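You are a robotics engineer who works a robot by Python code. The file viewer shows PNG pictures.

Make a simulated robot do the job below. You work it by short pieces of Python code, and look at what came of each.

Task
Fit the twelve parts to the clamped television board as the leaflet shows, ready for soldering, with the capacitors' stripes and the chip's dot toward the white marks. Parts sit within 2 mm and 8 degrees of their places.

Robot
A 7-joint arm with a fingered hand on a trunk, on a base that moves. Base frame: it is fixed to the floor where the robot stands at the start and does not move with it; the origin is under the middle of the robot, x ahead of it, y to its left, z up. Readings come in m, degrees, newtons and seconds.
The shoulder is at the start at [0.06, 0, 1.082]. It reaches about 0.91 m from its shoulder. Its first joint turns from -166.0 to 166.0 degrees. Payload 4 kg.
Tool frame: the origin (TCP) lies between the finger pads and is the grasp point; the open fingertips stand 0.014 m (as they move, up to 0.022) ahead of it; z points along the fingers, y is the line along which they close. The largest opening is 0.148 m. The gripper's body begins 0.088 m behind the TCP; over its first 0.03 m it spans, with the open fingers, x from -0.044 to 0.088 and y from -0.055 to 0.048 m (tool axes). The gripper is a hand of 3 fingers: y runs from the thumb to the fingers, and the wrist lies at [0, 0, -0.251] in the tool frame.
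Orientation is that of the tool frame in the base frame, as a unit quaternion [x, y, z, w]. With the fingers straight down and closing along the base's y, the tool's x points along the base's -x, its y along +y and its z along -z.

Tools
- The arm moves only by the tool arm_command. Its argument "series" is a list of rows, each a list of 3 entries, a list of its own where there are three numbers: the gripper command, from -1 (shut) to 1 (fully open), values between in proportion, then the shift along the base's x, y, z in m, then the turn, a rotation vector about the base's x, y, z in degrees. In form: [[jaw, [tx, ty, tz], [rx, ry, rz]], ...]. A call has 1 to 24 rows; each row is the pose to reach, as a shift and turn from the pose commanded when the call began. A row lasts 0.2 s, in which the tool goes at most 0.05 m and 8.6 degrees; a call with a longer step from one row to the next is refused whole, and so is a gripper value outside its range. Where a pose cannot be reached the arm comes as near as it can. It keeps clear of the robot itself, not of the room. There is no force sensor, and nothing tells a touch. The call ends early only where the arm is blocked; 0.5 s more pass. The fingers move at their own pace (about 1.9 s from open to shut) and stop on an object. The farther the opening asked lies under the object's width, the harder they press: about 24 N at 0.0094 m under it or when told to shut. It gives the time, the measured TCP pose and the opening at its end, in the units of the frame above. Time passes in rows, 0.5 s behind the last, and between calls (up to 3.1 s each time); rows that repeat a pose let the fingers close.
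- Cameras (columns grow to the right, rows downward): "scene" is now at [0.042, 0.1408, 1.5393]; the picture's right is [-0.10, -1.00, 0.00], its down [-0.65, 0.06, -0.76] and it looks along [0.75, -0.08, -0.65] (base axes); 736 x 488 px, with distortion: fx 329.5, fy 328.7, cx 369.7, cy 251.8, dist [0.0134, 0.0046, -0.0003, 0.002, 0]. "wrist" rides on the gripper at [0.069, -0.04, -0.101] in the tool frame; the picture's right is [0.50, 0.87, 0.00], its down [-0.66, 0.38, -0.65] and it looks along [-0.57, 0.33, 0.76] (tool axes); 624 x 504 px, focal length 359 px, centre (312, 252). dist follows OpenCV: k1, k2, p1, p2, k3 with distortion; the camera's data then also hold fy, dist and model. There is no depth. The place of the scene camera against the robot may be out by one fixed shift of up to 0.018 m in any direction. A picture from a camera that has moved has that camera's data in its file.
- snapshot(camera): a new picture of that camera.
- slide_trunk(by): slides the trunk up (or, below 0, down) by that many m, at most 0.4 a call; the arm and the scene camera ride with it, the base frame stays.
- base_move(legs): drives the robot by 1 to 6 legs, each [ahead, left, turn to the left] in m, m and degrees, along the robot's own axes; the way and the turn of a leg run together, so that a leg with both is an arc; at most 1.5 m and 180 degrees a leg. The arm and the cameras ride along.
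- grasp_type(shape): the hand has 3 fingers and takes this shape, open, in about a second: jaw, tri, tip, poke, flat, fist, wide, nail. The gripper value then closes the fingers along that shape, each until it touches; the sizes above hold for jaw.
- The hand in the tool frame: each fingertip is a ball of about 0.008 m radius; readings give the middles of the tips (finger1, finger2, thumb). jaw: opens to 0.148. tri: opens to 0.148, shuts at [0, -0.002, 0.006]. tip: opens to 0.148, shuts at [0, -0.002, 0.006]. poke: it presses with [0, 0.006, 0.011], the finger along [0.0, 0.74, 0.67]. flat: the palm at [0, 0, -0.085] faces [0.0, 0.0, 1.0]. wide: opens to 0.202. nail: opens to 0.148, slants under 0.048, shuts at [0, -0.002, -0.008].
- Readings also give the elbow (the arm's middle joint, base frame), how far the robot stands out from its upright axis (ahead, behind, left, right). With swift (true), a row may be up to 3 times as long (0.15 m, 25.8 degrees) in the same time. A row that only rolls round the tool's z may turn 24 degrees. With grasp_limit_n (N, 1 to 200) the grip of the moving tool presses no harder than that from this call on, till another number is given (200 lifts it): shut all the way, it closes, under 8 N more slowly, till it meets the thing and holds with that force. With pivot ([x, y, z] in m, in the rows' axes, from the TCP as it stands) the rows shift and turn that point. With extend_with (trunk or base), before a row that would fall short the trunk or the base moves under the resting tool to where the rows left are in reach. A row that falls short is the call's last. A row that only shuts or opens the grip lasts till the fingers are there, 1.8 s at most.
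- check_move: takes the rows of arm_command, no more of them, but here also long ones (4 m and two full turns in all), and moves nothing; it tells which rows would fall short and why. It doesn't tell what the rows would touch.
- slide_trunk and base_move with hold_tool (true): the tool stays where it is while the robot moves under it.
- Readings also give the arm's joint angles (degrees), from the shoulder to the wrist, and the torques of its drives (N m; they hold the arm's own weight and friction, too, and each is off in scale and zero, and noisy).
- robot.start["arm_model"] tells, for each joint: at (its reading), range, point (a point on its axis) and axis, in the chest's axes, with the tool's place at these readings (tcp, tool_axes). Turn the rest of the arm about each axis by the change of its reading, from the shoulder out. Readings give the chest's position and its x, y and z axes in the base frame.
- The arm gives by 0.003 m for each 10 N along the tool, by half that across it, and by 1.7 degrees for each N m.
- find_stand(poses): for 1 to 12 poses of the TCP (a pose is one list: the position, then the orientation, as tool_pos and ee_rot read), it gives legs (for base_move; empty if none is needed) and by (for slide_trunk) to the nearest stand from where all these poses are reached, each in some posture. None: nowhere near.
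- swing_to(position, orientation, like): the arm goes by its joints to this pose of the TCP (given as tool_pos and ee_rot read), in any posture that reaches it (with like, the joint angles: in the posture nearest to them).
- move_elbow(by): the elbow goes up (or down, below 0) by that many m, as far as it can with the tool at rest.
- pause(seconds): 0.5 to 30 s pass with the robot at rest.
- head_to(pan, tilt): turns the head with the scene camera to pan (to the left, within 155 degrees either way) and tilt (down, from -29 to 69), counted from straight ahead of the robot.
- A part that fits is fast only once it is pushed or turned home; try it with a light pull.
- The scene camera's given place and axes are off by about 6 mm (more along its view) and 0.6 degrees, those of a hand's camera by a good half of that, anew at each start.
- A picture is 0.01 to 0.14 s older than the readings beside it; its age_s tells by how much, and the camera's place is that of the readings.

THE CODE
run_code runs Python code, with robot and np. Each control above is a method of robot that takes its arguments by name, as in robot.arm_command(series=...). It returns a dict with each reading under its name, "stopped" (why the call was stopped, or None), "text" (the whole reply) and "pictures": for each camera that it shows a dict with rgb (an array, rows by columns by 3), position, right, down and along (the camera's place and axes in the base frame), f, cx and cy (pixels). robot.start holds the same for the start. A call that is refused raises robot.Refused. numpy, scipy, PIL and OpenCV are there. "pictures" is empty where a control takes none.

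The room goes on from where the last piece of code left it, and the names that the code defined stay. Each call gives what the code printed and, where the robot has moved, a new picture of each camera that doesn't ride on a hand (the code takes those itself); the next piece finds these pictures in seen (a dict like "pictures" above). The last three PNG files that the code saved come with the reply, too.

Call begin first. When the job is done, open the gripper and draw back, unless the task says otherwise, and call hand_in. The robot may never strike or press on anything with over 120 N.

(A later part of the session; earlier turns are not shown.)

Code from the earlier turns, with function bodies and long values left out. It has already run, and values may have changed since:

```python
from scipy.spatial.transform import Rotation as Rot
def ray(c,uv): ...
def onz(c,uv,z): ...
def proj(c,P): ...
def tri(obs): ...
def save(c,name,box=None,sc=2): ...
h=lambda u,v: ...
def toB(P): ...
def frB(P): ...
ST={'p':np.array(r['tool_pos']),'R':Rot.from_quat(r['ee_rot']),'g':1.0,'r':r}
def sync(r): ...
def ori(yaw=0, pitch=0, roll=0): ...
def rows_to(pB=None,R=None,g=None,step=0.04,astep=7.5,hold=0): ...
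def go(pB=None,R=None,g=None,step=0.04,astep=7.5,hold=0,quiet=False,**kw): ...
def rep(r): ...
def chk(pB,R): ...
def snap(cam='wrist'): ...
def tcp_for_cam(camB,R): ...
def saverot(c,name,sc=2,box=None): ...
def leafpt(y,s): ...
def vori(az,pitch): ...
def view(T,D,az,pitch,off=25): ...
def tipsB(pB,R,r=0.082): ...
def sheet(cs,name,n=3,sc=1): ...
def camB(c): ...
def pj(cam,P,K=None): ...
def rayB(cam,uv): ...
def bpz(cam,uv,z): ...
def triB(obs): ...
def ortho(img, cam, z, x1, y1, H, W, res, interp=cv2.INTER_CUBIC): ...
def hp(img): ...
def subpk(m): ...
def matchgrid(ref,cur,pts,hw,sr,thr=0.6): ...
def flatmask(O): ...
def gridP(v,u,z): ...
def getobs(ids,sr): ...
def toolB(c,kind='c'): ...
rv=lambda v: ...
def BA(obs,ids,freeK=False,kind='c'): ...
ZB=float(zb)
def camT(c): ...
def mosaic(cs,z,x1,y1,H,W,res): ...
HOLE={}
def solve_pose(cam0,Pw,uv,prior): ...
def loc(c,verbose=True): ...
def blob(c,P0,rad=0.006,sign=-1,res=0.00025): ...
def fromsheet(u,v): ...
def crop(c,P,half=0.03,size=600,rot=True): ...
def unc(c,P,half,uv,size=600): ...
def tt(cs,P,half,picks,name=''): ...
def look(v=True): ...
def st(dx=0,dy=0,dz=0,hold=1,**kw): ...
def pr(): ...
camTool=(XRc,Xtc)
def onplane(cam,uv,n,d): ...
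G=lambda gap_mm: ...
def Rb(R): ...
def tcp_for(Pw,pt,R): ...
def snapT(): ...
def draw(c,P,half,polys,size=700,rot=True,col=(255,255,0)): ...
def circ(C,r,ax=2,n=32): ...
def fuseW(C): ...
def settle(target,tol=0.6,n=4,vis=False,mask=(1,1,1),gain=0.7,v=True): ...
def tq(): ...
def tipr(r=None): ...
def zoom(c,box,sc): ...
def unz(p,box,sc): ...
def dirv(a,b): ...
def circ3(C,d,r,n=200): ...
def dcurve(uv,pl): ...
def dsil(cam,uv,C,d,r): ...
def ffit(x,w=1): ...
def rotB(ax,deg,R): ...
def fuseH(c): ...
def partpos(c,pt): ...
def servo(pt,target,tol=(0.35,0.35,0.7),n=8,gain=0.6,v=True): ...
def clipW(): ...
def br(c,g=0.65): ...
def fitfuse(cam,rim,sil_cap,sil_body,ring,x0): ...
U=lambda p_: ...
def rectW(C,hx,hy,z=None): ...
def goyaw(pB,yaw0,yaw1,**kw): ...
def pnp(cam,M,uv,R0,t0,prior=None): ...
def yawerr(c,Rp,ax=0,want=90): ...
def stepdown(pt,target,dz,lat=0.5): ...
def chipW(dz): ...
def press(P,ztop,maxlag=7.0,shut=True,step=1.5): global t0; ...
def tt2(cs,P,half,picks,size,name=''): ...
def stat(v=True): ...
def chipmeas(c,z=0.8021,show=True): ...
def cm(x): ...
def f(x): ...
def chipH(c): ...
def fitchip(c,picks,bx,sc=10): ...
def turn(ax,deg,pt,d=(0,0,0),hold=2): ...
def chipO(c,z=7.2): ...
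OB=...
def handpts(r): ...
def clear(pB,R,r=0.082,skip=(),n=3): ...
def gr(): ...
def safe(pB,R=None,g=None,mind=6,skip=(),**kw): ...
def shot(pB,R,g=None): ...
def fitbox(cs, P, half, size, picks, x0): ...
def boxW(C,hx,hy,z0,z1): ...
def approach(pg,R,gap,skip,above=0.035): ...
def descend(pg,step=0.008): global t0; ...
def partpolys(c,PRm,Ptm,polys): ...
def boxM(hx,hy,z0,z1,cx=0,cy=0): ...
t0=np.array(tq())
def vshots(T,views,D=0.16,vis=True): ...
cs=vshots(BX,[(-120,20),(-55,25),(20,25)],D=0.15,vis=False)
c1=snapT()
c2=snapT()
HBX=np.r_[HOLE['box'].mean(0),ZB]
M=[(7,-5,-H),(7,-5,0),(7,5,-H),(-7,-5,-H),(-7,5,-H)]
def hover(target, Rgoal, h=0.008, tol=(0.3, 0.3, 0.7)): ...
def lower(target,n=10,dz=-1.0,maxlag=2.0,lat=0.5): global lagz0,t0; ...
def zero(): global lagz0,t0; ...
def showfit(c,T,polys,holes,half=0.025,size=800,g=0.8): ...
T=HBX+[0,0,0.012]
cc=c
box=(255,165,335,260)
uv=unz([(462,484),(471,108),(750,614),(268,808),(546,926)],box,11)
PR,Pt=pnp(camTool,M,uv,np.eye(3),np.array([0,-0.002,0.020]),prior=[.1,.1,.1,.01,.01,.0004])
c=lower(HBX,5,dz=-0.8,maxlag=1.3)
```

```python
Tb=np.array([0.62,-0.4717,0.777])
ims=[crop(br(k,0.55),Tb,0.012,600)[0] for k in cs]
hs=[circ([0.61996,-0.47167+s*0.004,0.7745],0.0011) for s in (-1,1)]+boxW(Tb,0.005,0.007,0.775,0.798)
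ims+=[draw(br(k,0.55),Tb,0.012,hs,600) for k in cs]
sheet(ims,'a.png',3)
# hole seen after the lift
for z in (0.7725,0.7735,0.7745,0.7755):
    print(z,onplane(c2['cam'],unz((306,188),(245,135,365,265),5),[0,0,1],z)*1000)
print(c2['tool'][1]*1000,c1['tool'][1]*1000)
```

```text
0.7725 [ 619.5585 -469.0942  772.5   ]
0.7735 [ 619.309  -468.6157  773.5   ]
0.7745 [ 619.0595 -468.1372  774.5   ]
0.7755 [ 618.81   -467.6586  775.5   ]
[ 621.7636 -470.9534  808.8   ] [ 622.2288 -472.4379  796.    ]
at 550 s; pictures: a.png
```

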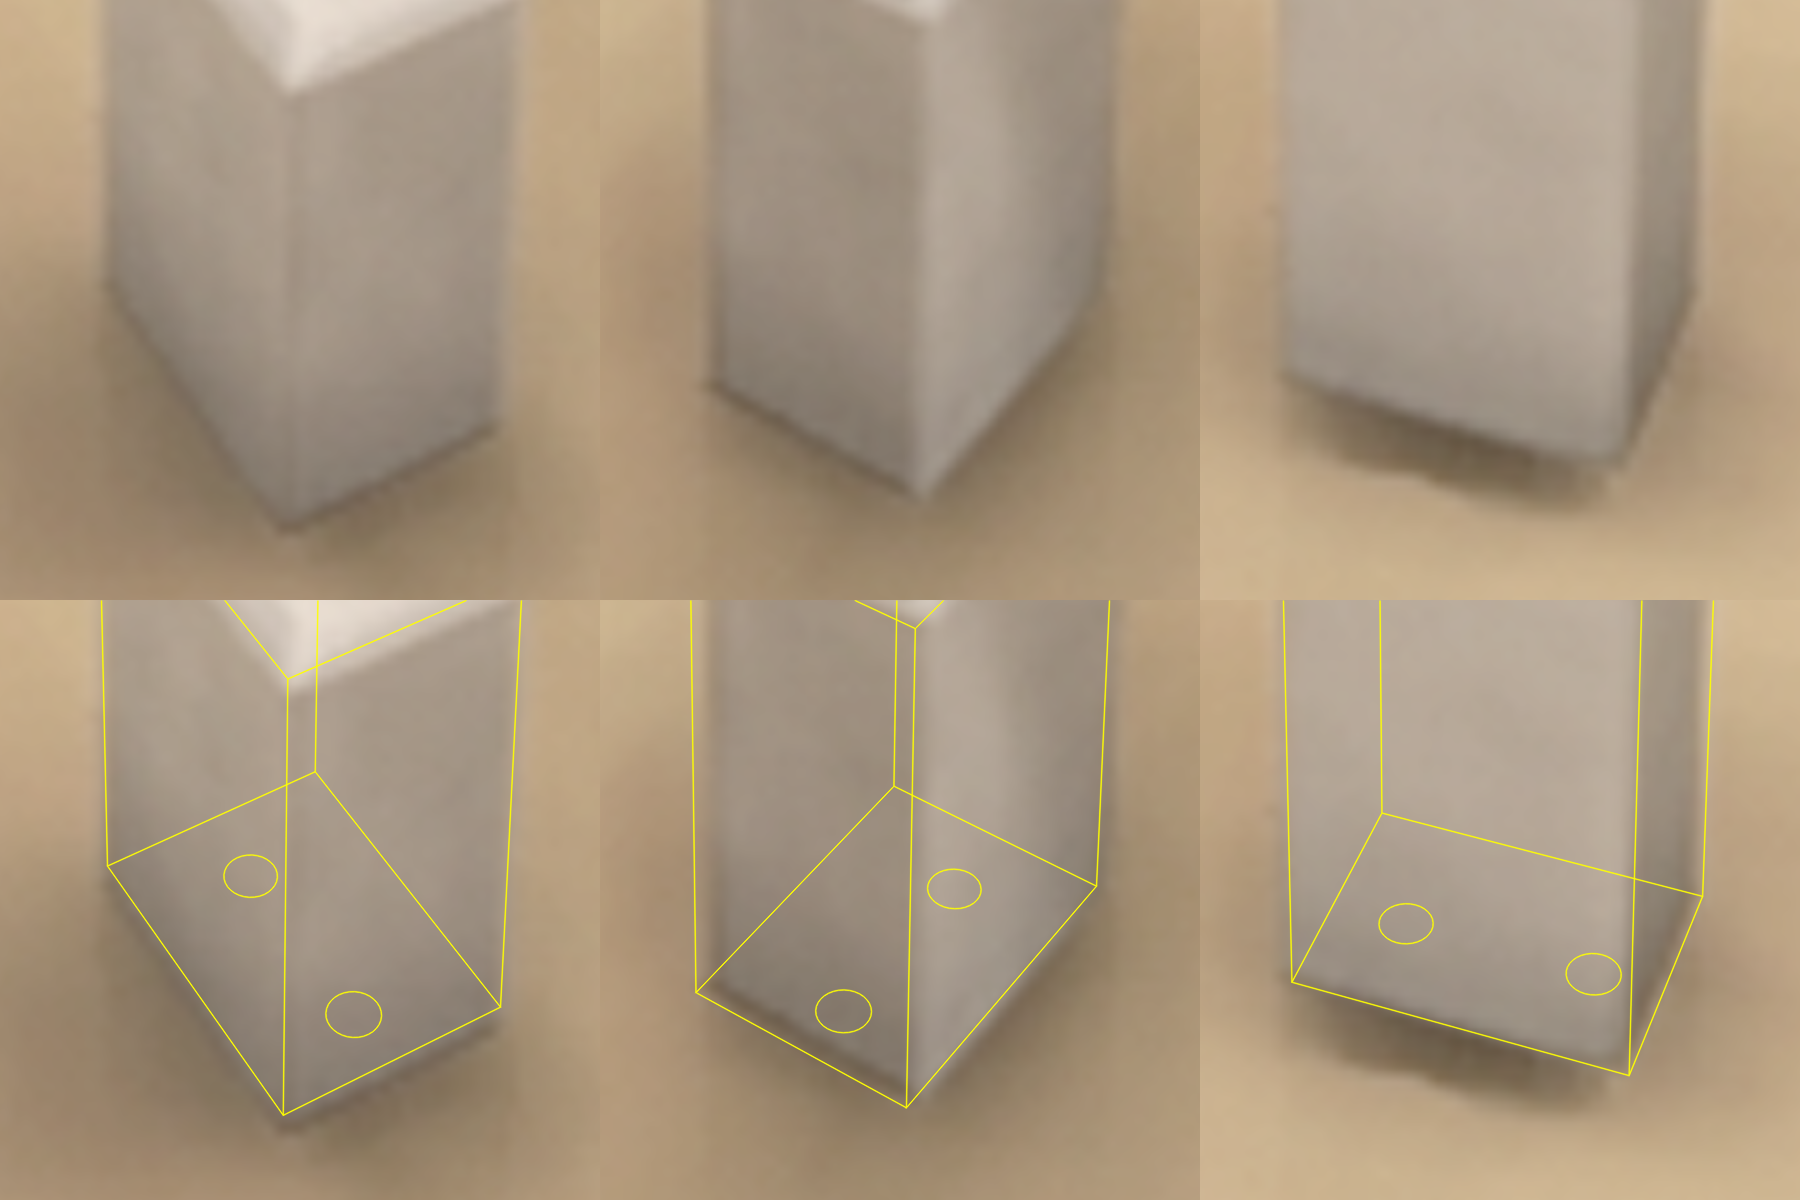

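```python
c=look(False)
T=HBX+[0,0,0.012]
def unc_uv(c,T,half,p,size): return unc(c,T,half,p,size)[1]
box=(255,165,335,260)
sheet([zoom(br(c,0.7),box,11)],'a.png',1)
print(tipr(),(partpos(c,Pt)-HBX)*1000)
```

```text
(array([12.4, 12.4, 13.9]), array([5. , 5.5, 6. ]), 0.0139) [-0.4641 -0.222   8.7293]
at 550 s; pictures: a.png
```

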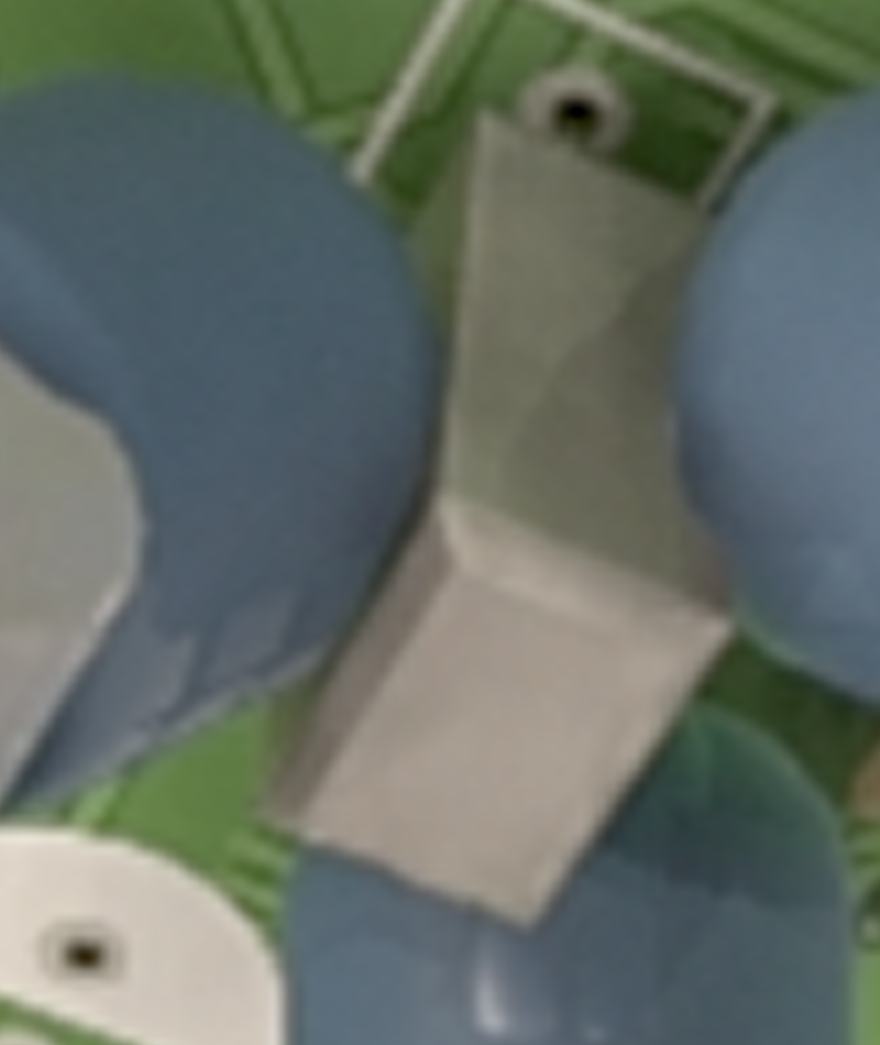

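```python
uv=unz([(440,494),(483,104),(736,626),(256,812),(533,930)],box,11)
PR,Pt=pnp(camTool,M,uv,np.eye(3),np.array([0,-0.002,0.021]))
PR,Pt=pnp(camTool,M,uv,np.eye(3),np.array([0,-0.002,0.0208]),prior=[.1,.1,.1,.01,.01,.0001])
c=servo(Pt,HBX+[0,0,0.0075],tol=(.25,.25,.7));zero()
print('rot left',Rot.from_matrix(c['tool'][0]@PR@Rb(ori(-90)).T).as_rotvec(degrees=True).round(2))
LOG=[]
for k in range(6):
    c=stepdown(Pt,HBX,-0.7);LOG.append(c)
sheet([zoom(br(k,0.7),box,6) for k in LOG],'a.png',3)
```

```text
pos [ 1.48 -3.16 18.79] rot [-0.9  1.5 -2.8] res 0.32 sd [0.4 0.4 0.4] [0.33 0.18 0.51]
pos [ 0.36 -2.68 20.73] rot [-0.6  1.9 -2.6] res 0.9 sd [0.4 0.4 0.4] [0.15 0.13 0.1 ]
servo 3 err [ 0.09  0.14 -0.27] ok True tq [0.69, -11.79, 4.2, -3.88, -0.01, 0.15, 0.01] gap 0.0141
lag0 0.33
rot left [ 2.24 -1.18  0.82]
part [0.19 0.18 6.37] lag [0.9 0.8 0.2] dq [ 0.1 -0.4  0.3 -0.2  0.1  0.1] (array([12.4, 12.8, 13.9]), array([5. , 4.5, 6. ]), 0.0141)
part [-0.14 -0.11  5.9 ] lag [0.6 0.6 0.4] dq [-0.3  0.4  0.2 -0.2  0.1  0.1] (array([12.4, 12.8, 13.9]), array([5. , 4.5, 6. ]), 0.0142)
part [-0.15  0.12  5.38] lag [0.5 0.8 0.6] dq [-0.2  0.4 -0.2  0.2  0.1  0. ] (array([12.4, 12.8, 13.9]), array([5. , 4.5, 6. ]), 0.0143)
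part [-0.07  0.17  5.14] lag [0.5 0.9 1. ] dq [-0.2  0.9 -0.3  0.3  0.1 -0.1] (array([12.4, 12.8, 13.9]), array([5. , 4.5, 6. ]), 0.0143)
part [-0.1  -0.4   4.39] lag [0.5 0.4 1. ] dq [ 0.   1.2 -0.7  0.8  0.   0.1] (array([12.4, 12.8, 13.9]), array([5. , 4.5, 6. ]), 0.0145)
part [-0.09 -0.39  4.39] lag [0.4 0.2 1.7] dq [-0.   1.2 -0.7  0.7 -0.   0.1] (array([12.4, 12.8, 13.9]), array([5. , 4.5, 6. ]), 0.0145)
at 555 s; pictures: scene, a.png
```

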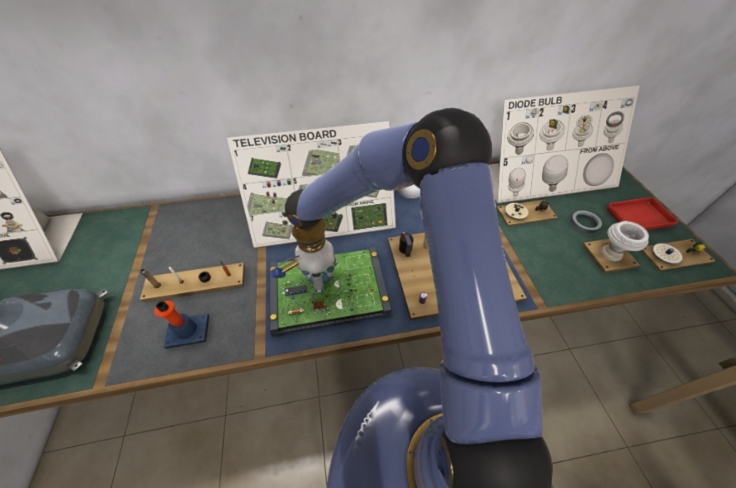

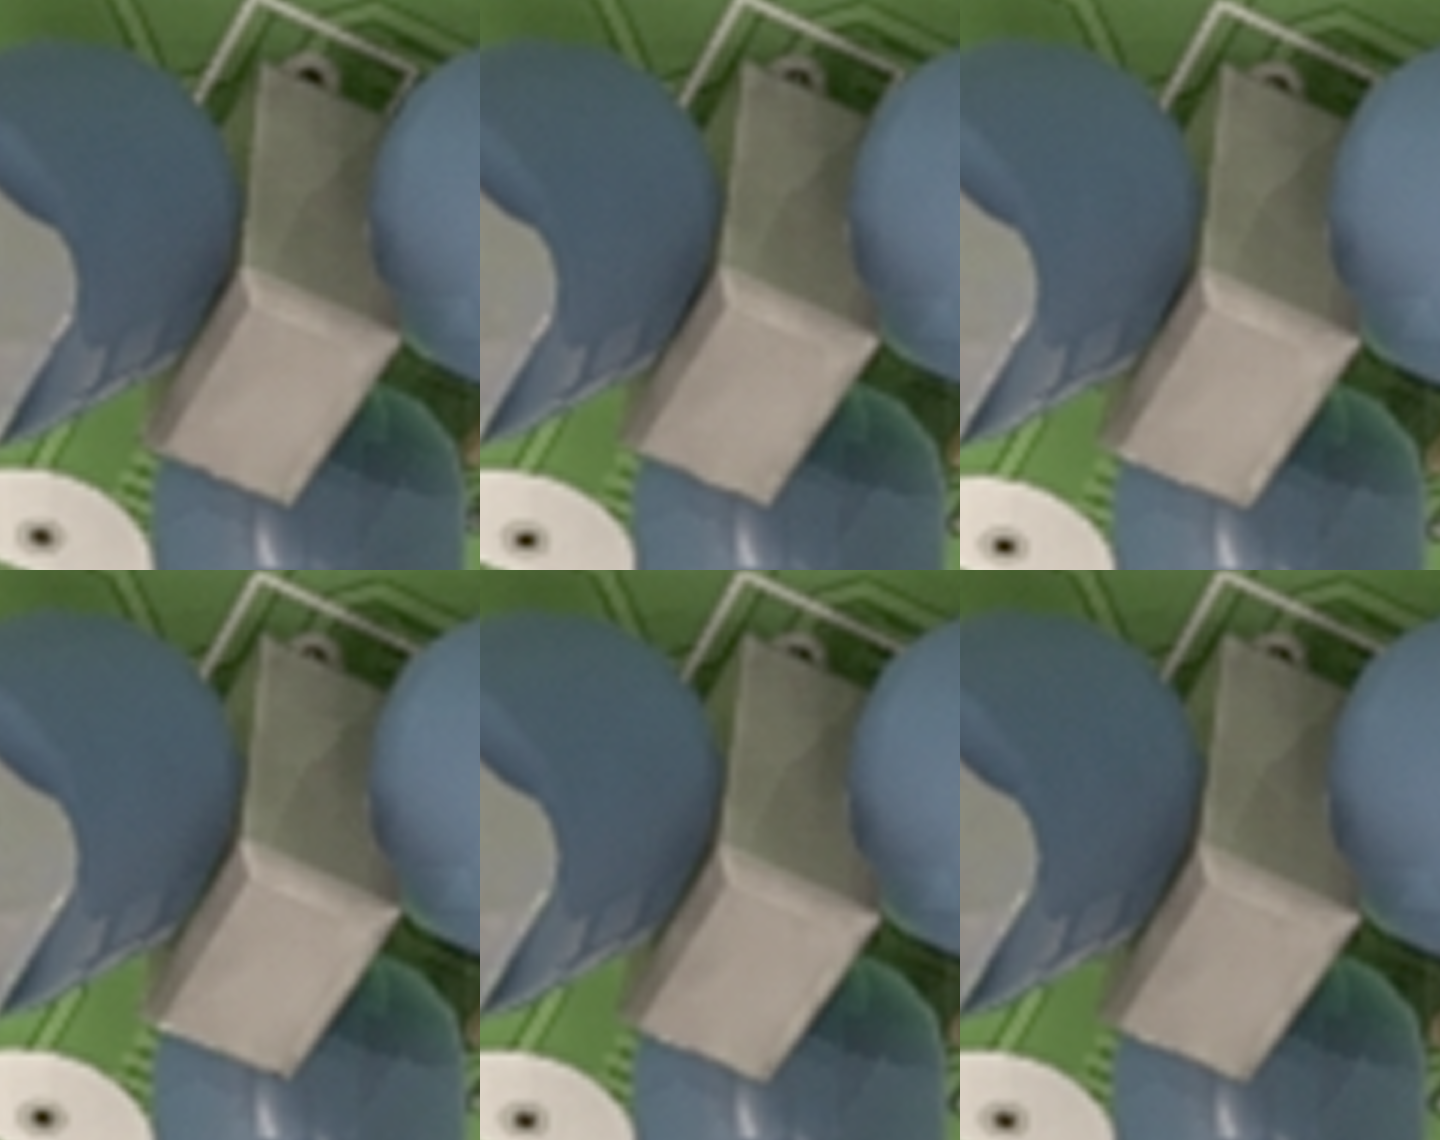

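```python
box2=(280,165,320,195)
sheet([zoom(br(cc,0.6),box2,20),zoom(br(c,0.6),box2,20)],'a.png',2)
for L in (4,5,6,7):
    P=onplane(c['cam'],unz((265,61),box,6),[0,0,1],ZB+L/1000);print(L,((P-HBX)*1000-[-5,7,0]).round(2))
print(pj(c['cam'],np.r_[HOLE['box'][0],ZB]),pj(cc['cam'],np.r_[HOLE['box'][0],ZB]))
```

```text
4 [ 0.06 -0.77  4.  ]
5 [-0.18 -0.27  5.  ]
6 [-0.41  0.22  6.  ]
7 [-0.64  0.72  7.  ]
[307.8792 179.8317] [307.4716 182.3483]
at 555 s; pictures: a.png
```

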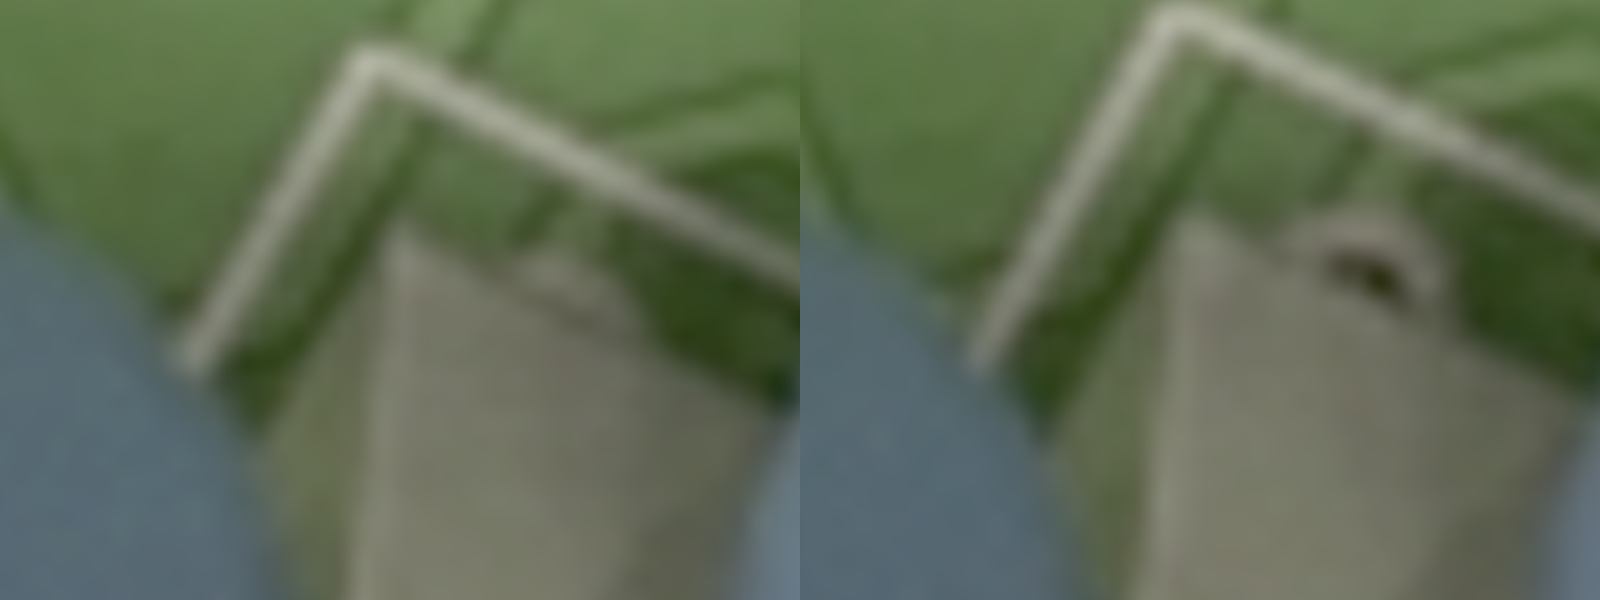

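```python
LOG=[]
for d in [(0.3,0.5,0),(0.3,0.4,-0.4),(0.3,0.0,-0.3),(0,-0.5,-0.3)]:
    st(*d);c=look(False);LOG.append(c)
    print('part',((partpos(c,Pt)-HBX)*1000).round(2),'lag',((c['tool'][1]-toB(ST['p']))*1000).round(1),'dq',(np.array(tq())-t0).round(1)[:6],tipr())
    if (partpos(c,Pt)-HBX)[2]<0.003: break
sheet([zoom(br(k,0.7),box,6) for k in LOG],'a.png',4)
```

```text
part [-0.02 -0.12  3.87] lag [ 0.2 -0.   1.2] dq [-0.5  0.9 -0.2  0.3  0.1  0. ] (array([12.4, 12.8, 13.9]), array([5. , 4.5, 6. ]), 0.0145)
part [ 0.05 -0.01  3.88] lag [-0.  -0.3  1.6] dq [-0.2  1.1 -0.4  0.5  0.  -0.1] (array([12.4, 12.8, 13.9]), array([5. , 4.5, 6. ]), 0.0145)
part [0.73 0.05 3.37] lag [ 0.4 -0.2  1.4] dq [-0.   1.5 -0.7  0.5 -0.1 -0.2] (array([12.4, 12.8, 13.9]), array([5. , 4.5, 6. ]), 0.0148)
part [ 0.46 -0.4   3.07] lag [ 0.1 -0.2  1.4] dq [ 0.1  1.4 -1.1  1.1 -0.1 -0.1] (array([12.4, 12.8, 13.9]), array([5. , 4.5, 6. ]), 0.0148)
at 557 s; pictures: scene, a.png
```

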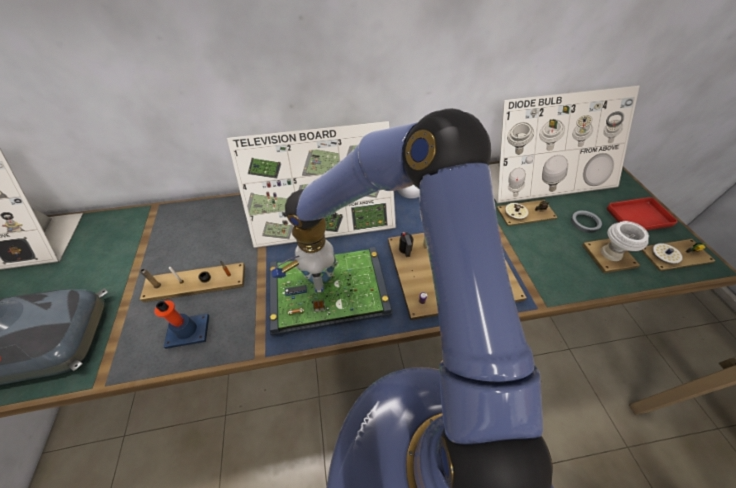

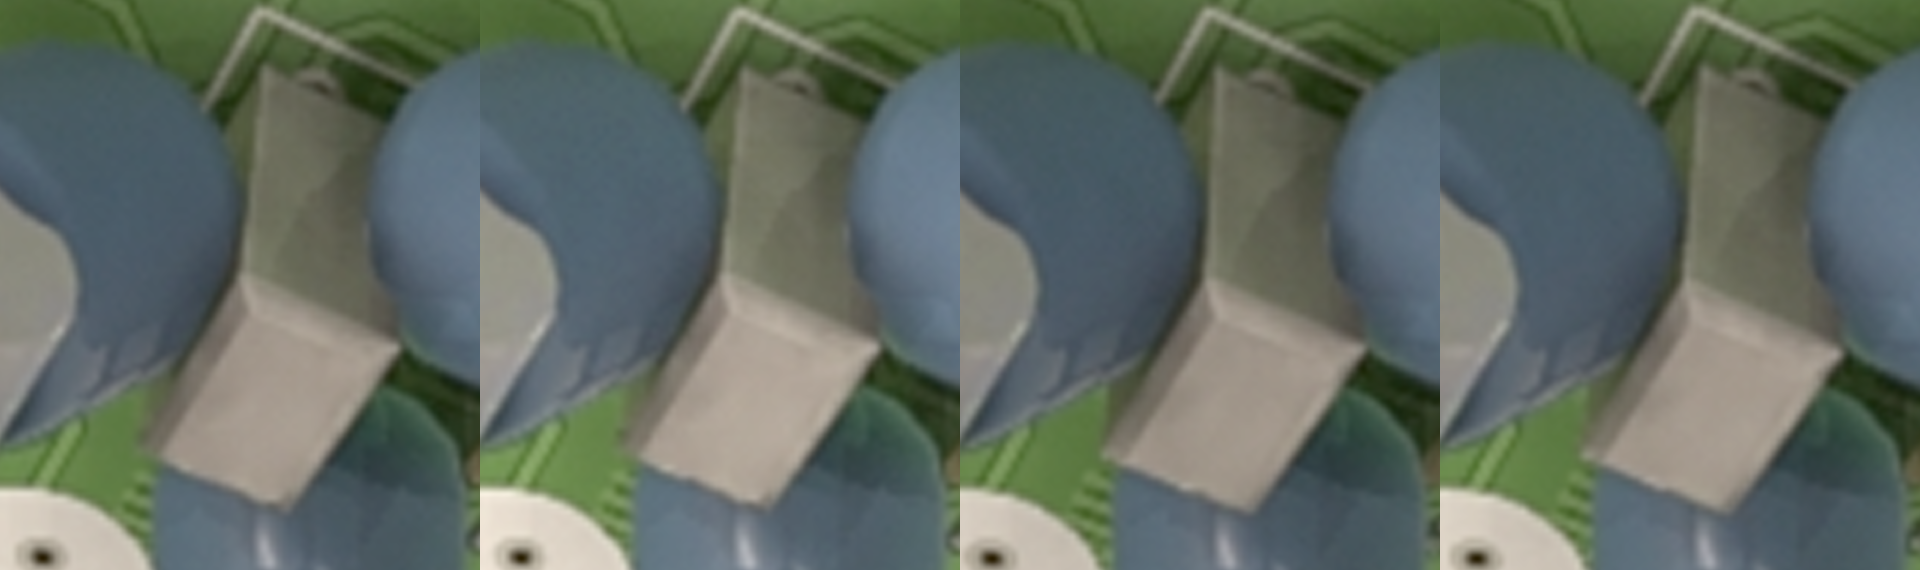

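```python
LOG=[]
go(g=G(4),hold=5,quiet=True,grasp_limit_n=12)
c=look(False);LOG.append(c)
print('part',((partpos(c,Pt)-HBX)*1000).round(2),'lag',((c['tool'][1]-toB(ST['p']))*1000).round(1),'dq',(np.array(tq())-t0).round(1)[:6],tipr())
for d in [(-0.2,0.2,-0.8),(0,0,-0.8),(0,0,-0.8)]:
    st(*d);c=look(False);LOG.append(c)
    print('part',((partpos(c,Pt)-HBX)*1000).round(2),'lag',((c['tool'][1]-toB(ST['p']))*1000).round(1),'dq',(np.array(tq())-t0).round(1)[:6],tipr())
sheet([crop(br(k,0.7),HBX+[0,0,0.012],0.02,480)[0] for k in LOG],'a.png',4)
```

```text
part [ 0.65 -0.42  2.94] lag [ 0.3 -0.2  1.2] dq [-0.   1.5 -0.9  0.9 -0.   0.1] (array([12.4, 12.3, 12.8]), array([5. , 4.4, 5.1]), 0.014)
part [ 0.65 -0.4   2.94] lag [ 0.5 -0.4  2. ] dq [-0.   1.5 -0.9  1.  -0.   0.1] (array([12.4, 12.3, 12.8]), array([5. , 4.4, 5.1]), 0.014)
part [ 0.7  -0.04  2.16] lag [ 0.5 -0.1  2.1] dq [-0.2  2.  -1.1  1.3  0.   0. ] (array([12.4, 12.3, 12.8]), array([5. , 4.4, 5.1]), 0.014)
part [0.69 0.2  1.67] lag [0.5 0.2 2.4] dq [-0.4  2.3 -1.   1.4  0.1 -0.1] (array([12.4, 12.3, 12.8]), array([5. , 4.4, 5.1]), 0.0141)
at 560 s; pictures: scene, a.png
```

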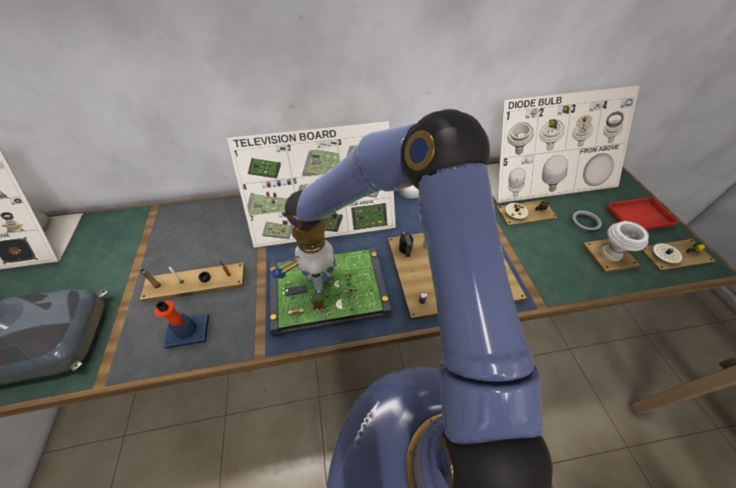

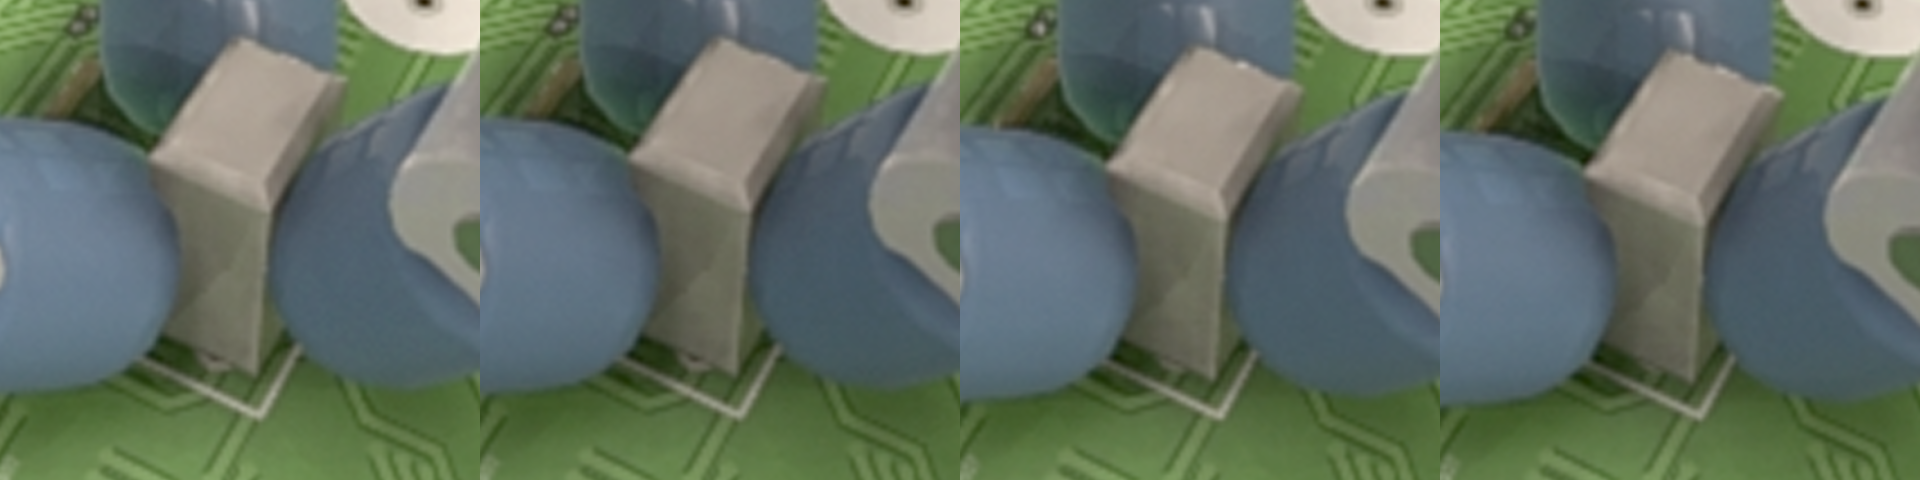

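```python
LOG=[]
for d in [(-0.3,0,-0.8),(-0.2,0,-0.8),(0,0,-0.8),(0,0,-0.8)]:
    st(*d);c=look(False);LOG.append(c)
    print('part',((partpos(c,Pt)-HBX)*1000).round(2),'lag',((c['tool'][1]-toB(ST['p']))*1000).round(1),'dq',(np.array(tq())-t0).round(1)[:6],tipr())
pl=boxW(HBX,0.005,0.007,ZB,ZB+0.023)
sheet([crop(br(k,0.7),HBX+[0,0,0.012],0.02,480)[0] for k in LOG]+[draw(br(k,0.7),HBX+[0,0,0.012],0.02,pl,480) for k in LOG],'a.png',4)
print('tip lowest above board',(c['tool'][1][2]-0.015-ZB)*1000)
```

```text
part [0.69 0.18 1.66] lag [0.8 0.2 3.2] dq [-0.3  2.4 -1.   1.5  0.1 -0.1] (array([12.4, 12.3, 12.8]), array([5. , 4.4, 5.1]), 0.014)
part [ 0.67 -0.24  0.59] lag [ 1.  -0.3  2.9] dq [-0.1  2.2 -1.   1.4 -0.  -0.1] (array([12.4, 12.3, 12.8]), array([5. , 4.4, 5.1]), 0.014)
part [ 0.68  0.1  -0.4 ] lag [1.  0.1 2.7] dq [-0.7  1.7 -0.7  1.   0.2  0. ] (array([12.4, 12.3, 12.8]), array([5. , 4.4, 5.1]), 0.014)
part [ 0.76  0.29 -0.66] lag [1.1 0.3 3.2] dq [-0.5  2.6 -0.8  1.7  0.2 -0.2] (array([12.4, 12.3, 12.8]), array([5. , 4.4, 5.1]), 0.014)
tip lowest above board 5.09564257678341
at 562 s; pictures: scene, a.png
```

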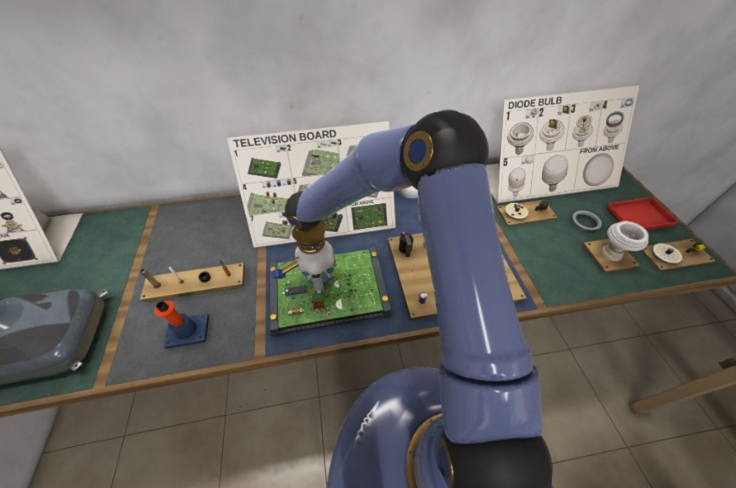

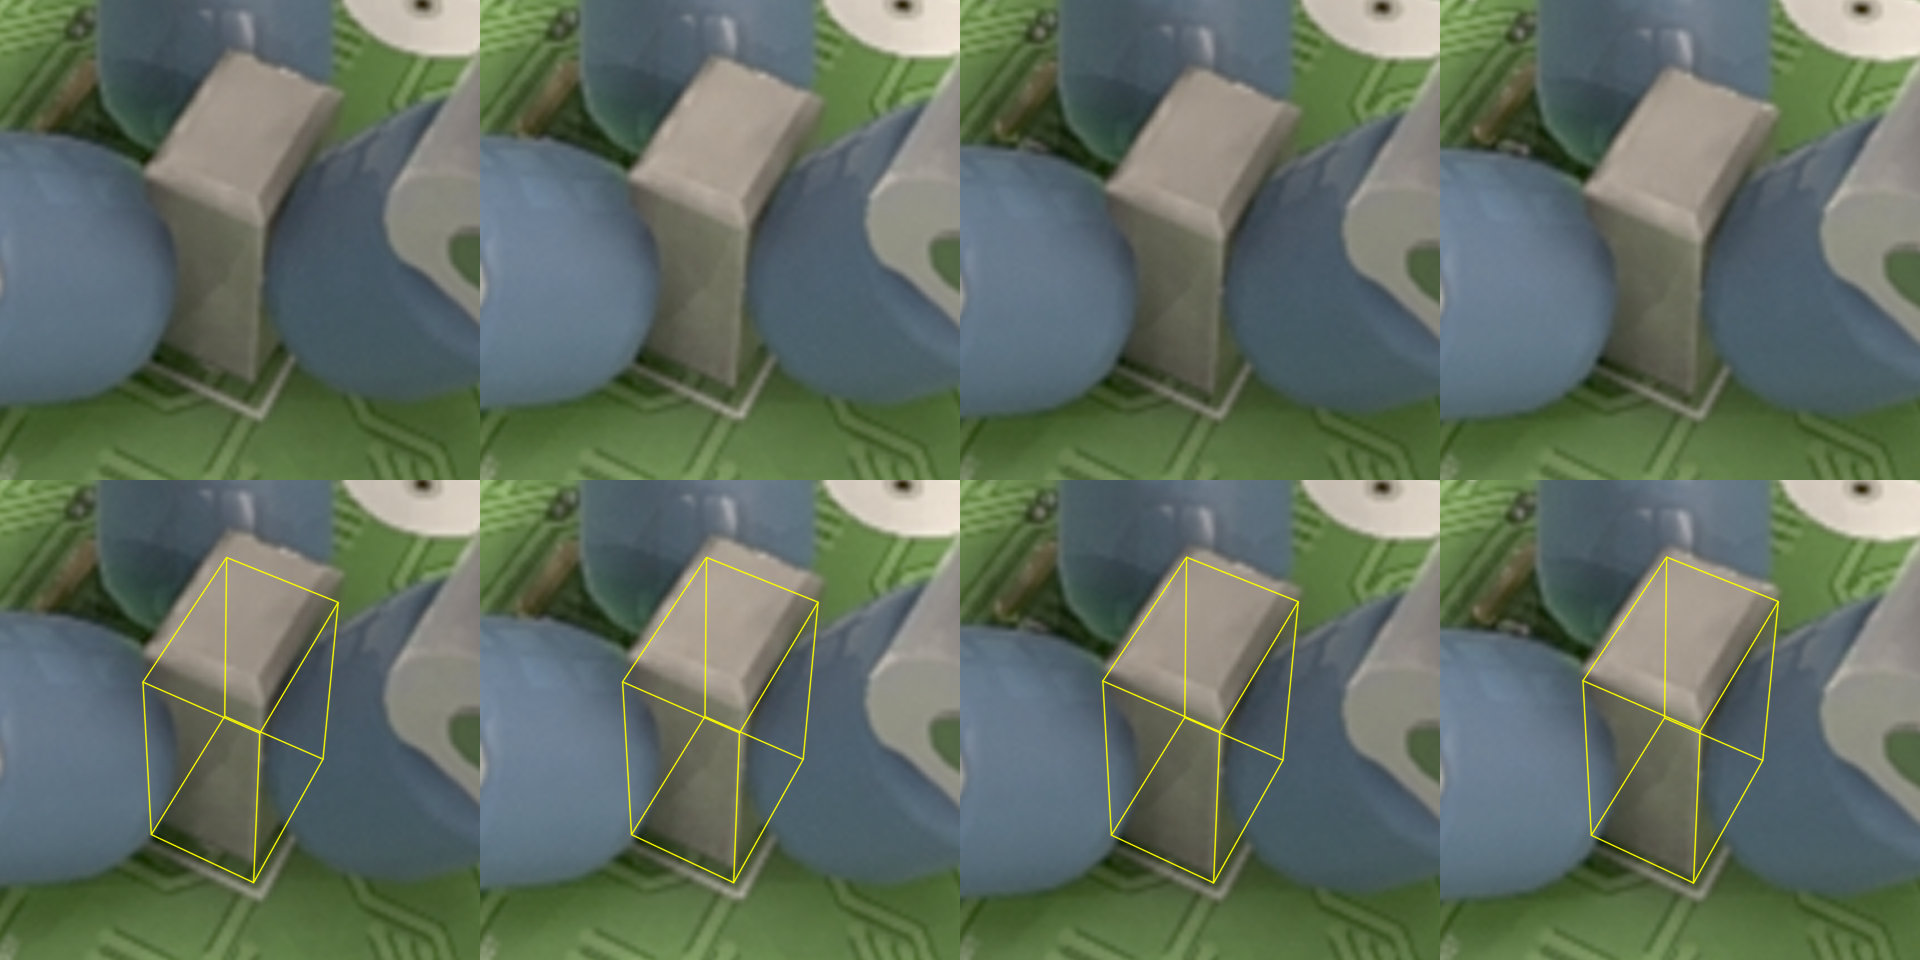

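```python
LOG=[]
for d in [(0,0,-1),(0,0,-1)]:
    st(*d);c=look(False);LOG.append(c)
    print('part',((partpos(c,Pt)-HBX)*1000).round(2),'lag',((c['tool'][1]-toB(ST['p']))*1000).round(1),'dq',(np.array(tq())-t0).round(1)[:6],tipr())
st(0.5,0,3.0,hold=2)
go(g=G(26),hold=5,quiet=True);LOG.append(look(False))
go(toB(ST['p'])+[0,0,0.035],step=0.01,hold=1,quiet=True);LOG.append(look(False))
OB['box']=(HBX[0],HBX[1],0.005,0.007,ZB+0.025)
sheet([crop(br(k,0.7),HBX+[0,0,0.012],0.02,480)[0] for k in LOG]+[draw(br(k,0.7),HBX+[0,0,0.012],0.02,pl,480) for k in LOG],'a.png',4)
```

```text
part [ 0.8   0.16 -0.66] lag [1.1 0.1 4.2] dq [ 0.   2.8 -1.5  2.1  0.1  0.1] (array([12.4, 11.5, 12.8]), array([5. , 4.1, 5.1]), 0.0139)
part [ 0.83  0.07 -0.87] lag [1.1 0.  5. ] dq [ 0.1  3.3 -2.1  2.5  0.   0.3] (array([12.4, 11.5, 12.8]), array([5. , 4.1, 5.1]), 0.0139)
at 567 s; pictures: scene, a.png
```

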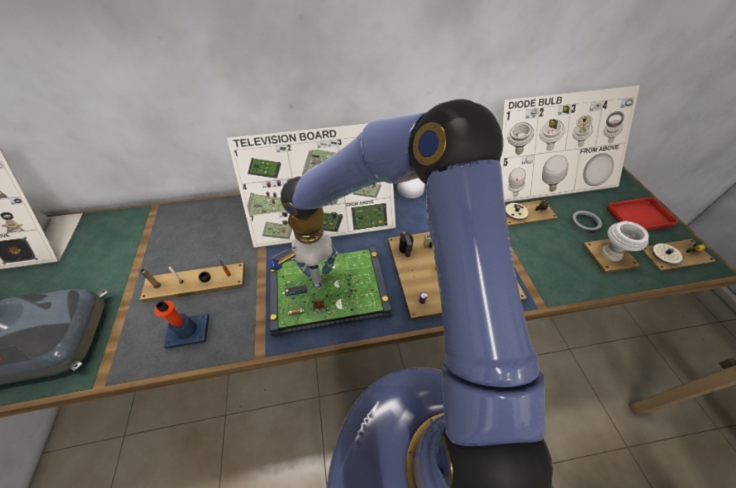

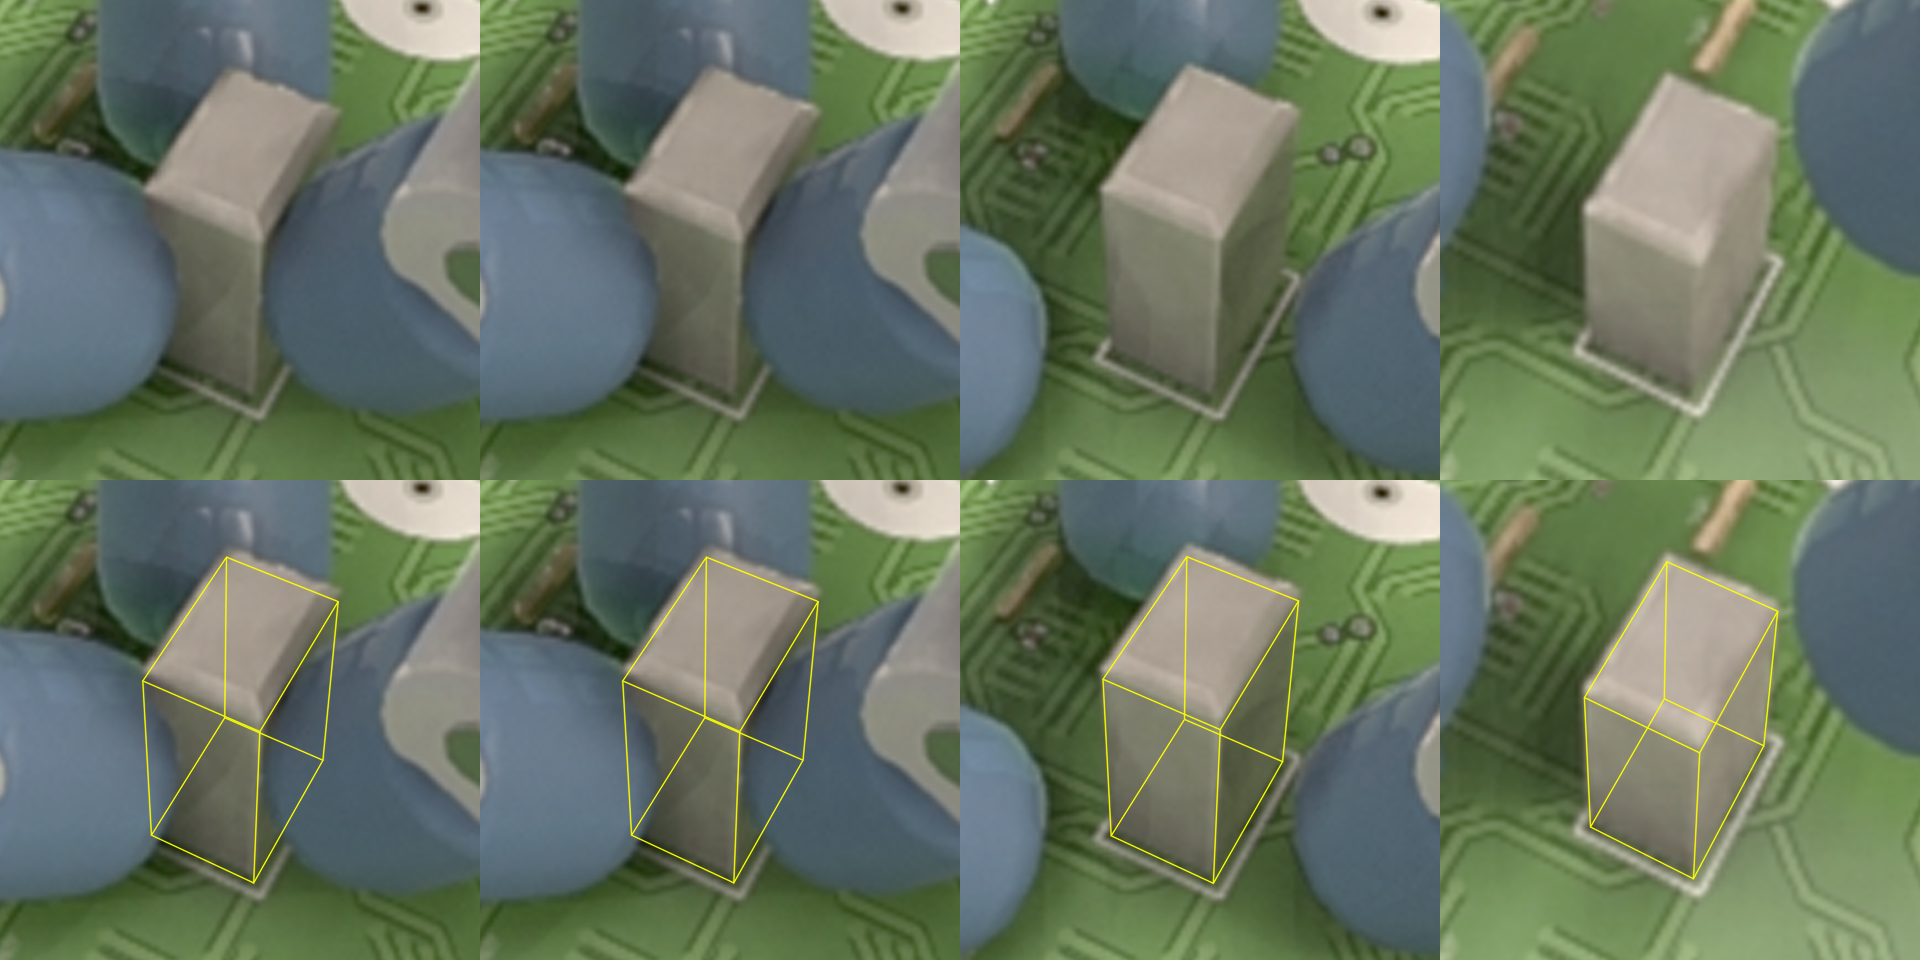

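```python
go(toB(ST['p'])+[0,0,0.02],g=G(110),hold=3,quiet=True)
cs=vshots(HBX+[0,0,0.012],[(-130,20),(-55,25),(25,25)])
sheet([crop(br(c,0.8),HBX+[0,0,0.012],0.022,600)[0] for c in cs]+[draw(br(c,0.8),HBX+[0,0,0.012],0.022,pl,600) for c in cs],'a.png',3)
```

```text
loc n 660 med 0.09 tool [702.38  -0.49 848.78] vs read [-0.27 -0.45 -0.82] vs cmd [0.46 0.1  0.91] [-0.06 -0.13  0.1 ]
Traceback (most recent call last):
  File "code130", line 2, in <module>
    cs=vshots(HBX+[0,0,0.012],[(-130,20),(-55,25),(25,25)])
  File "code110", line 4, in vshots
    p,R=view(T,D,az,pi);safe(p,R,hold=2,quiet=True,mind=8);cs.append(look() if vis else snapT())
                        ~~~~^^^^^^^^^^^^^^^^^^^^^^^^^^^^^^
  File "code96", line 36, in safe
    assert w[0]>mind,w
           ^^^^^^^^^
AssertionError: (4.8, 'choke')
at 571 s; pictures: scene
```

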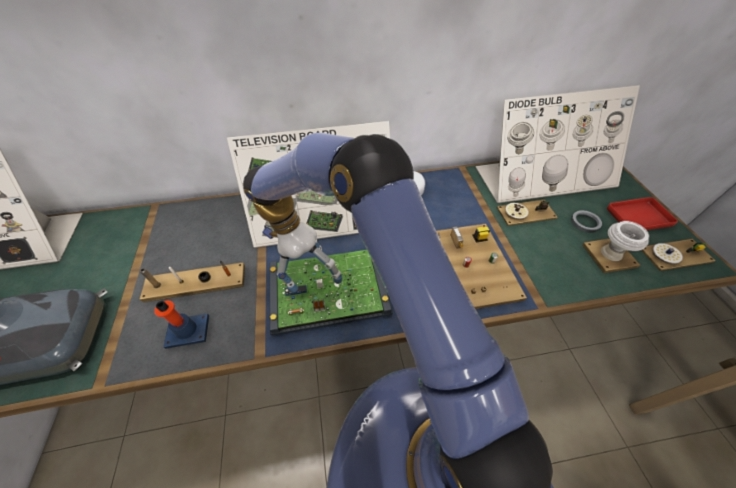

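```python
def pathclear(pB,R,p0=None,R0=None,r=None,skip=()):
    p0=toB(ST['p']) if p0 is None else p0;R0=ST['R'] if R0 is None else R0;rvv=(R*R0.inv()).as_rotvec();r=gr() if r is None else r
    return min(clear(p0+(np.array(pB)-p0)*t,Rot.from_rotvec(rvv*t)*R0,r,skip,1)[0] for t in np.linspace(0.1,1,10))
def hop(p,R,mind=10,**kw):
    if pathclear(p,R)[0]<mind:
        for h in (0.015,0.03,0.05,0.07):
            p0=toB(ST['p'])
            if pathclear(p+[0,0,h],R,p0+[0,0,h])[0]>mind: break
        safe(p0+[0,0,h],quiet=True,mind=2);safe(p+[0,0,h],R,quiet=True,mind=mind)
    return safe(p,R,quiet=True,mind=mind-2,**kw)
def vshots(T,views,D=0.16,vis=True,mind=11):
    cs=[]
    for az,pi in views:
        for d in np.arange(D,D+0.1,0.005):
            p,R=view(T,d,az,pi)
            if clear(p,R,gr())[0][0]>mind: break
        hop(p,R,hold=2);cs.append(look() if vis else snapT())
    return cs
go(toB(ST['p'])+[0,0,0.02],quiet=True);go(g=G(60),hold=3,quiet=True)
cs=vshots(HBX+[0,0,0.012],[(-130,20),(-55,25),(25,25)])
sheet([crop(br(c,0.8),HBX+[0,0,0.012],0.022,600)[0] for c in cs]+[draw(br(c,0.8),HBX+[0,0,0.012],0.022,pl,600) for c in cs],'a.png',3)
```

```text
loc n 683 med 0.09 tool [702.19  -0.69 848.14] vs read [ 0.5   0.09 -0.66] vs cmd [ 0.28 -0.1   0.27] [-0.06 -0.09  0.22]
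loc n 638 med 0.09 tool [695.81   3.76 848.03] vs read [-0.1   0.28 -0.67] vs cmd [0.59 0.75 0.65] [0.01 0.06 0.22]
loc n 564 med 0.09 tool [692.75  -7.11 848.44] vs read [-0.5   0.76  1.44] vs cmd [ 0.23 -0.74  1.06] [-0.13 -0.06  0.17]
at 580 s; pictures: scene, a.png
```

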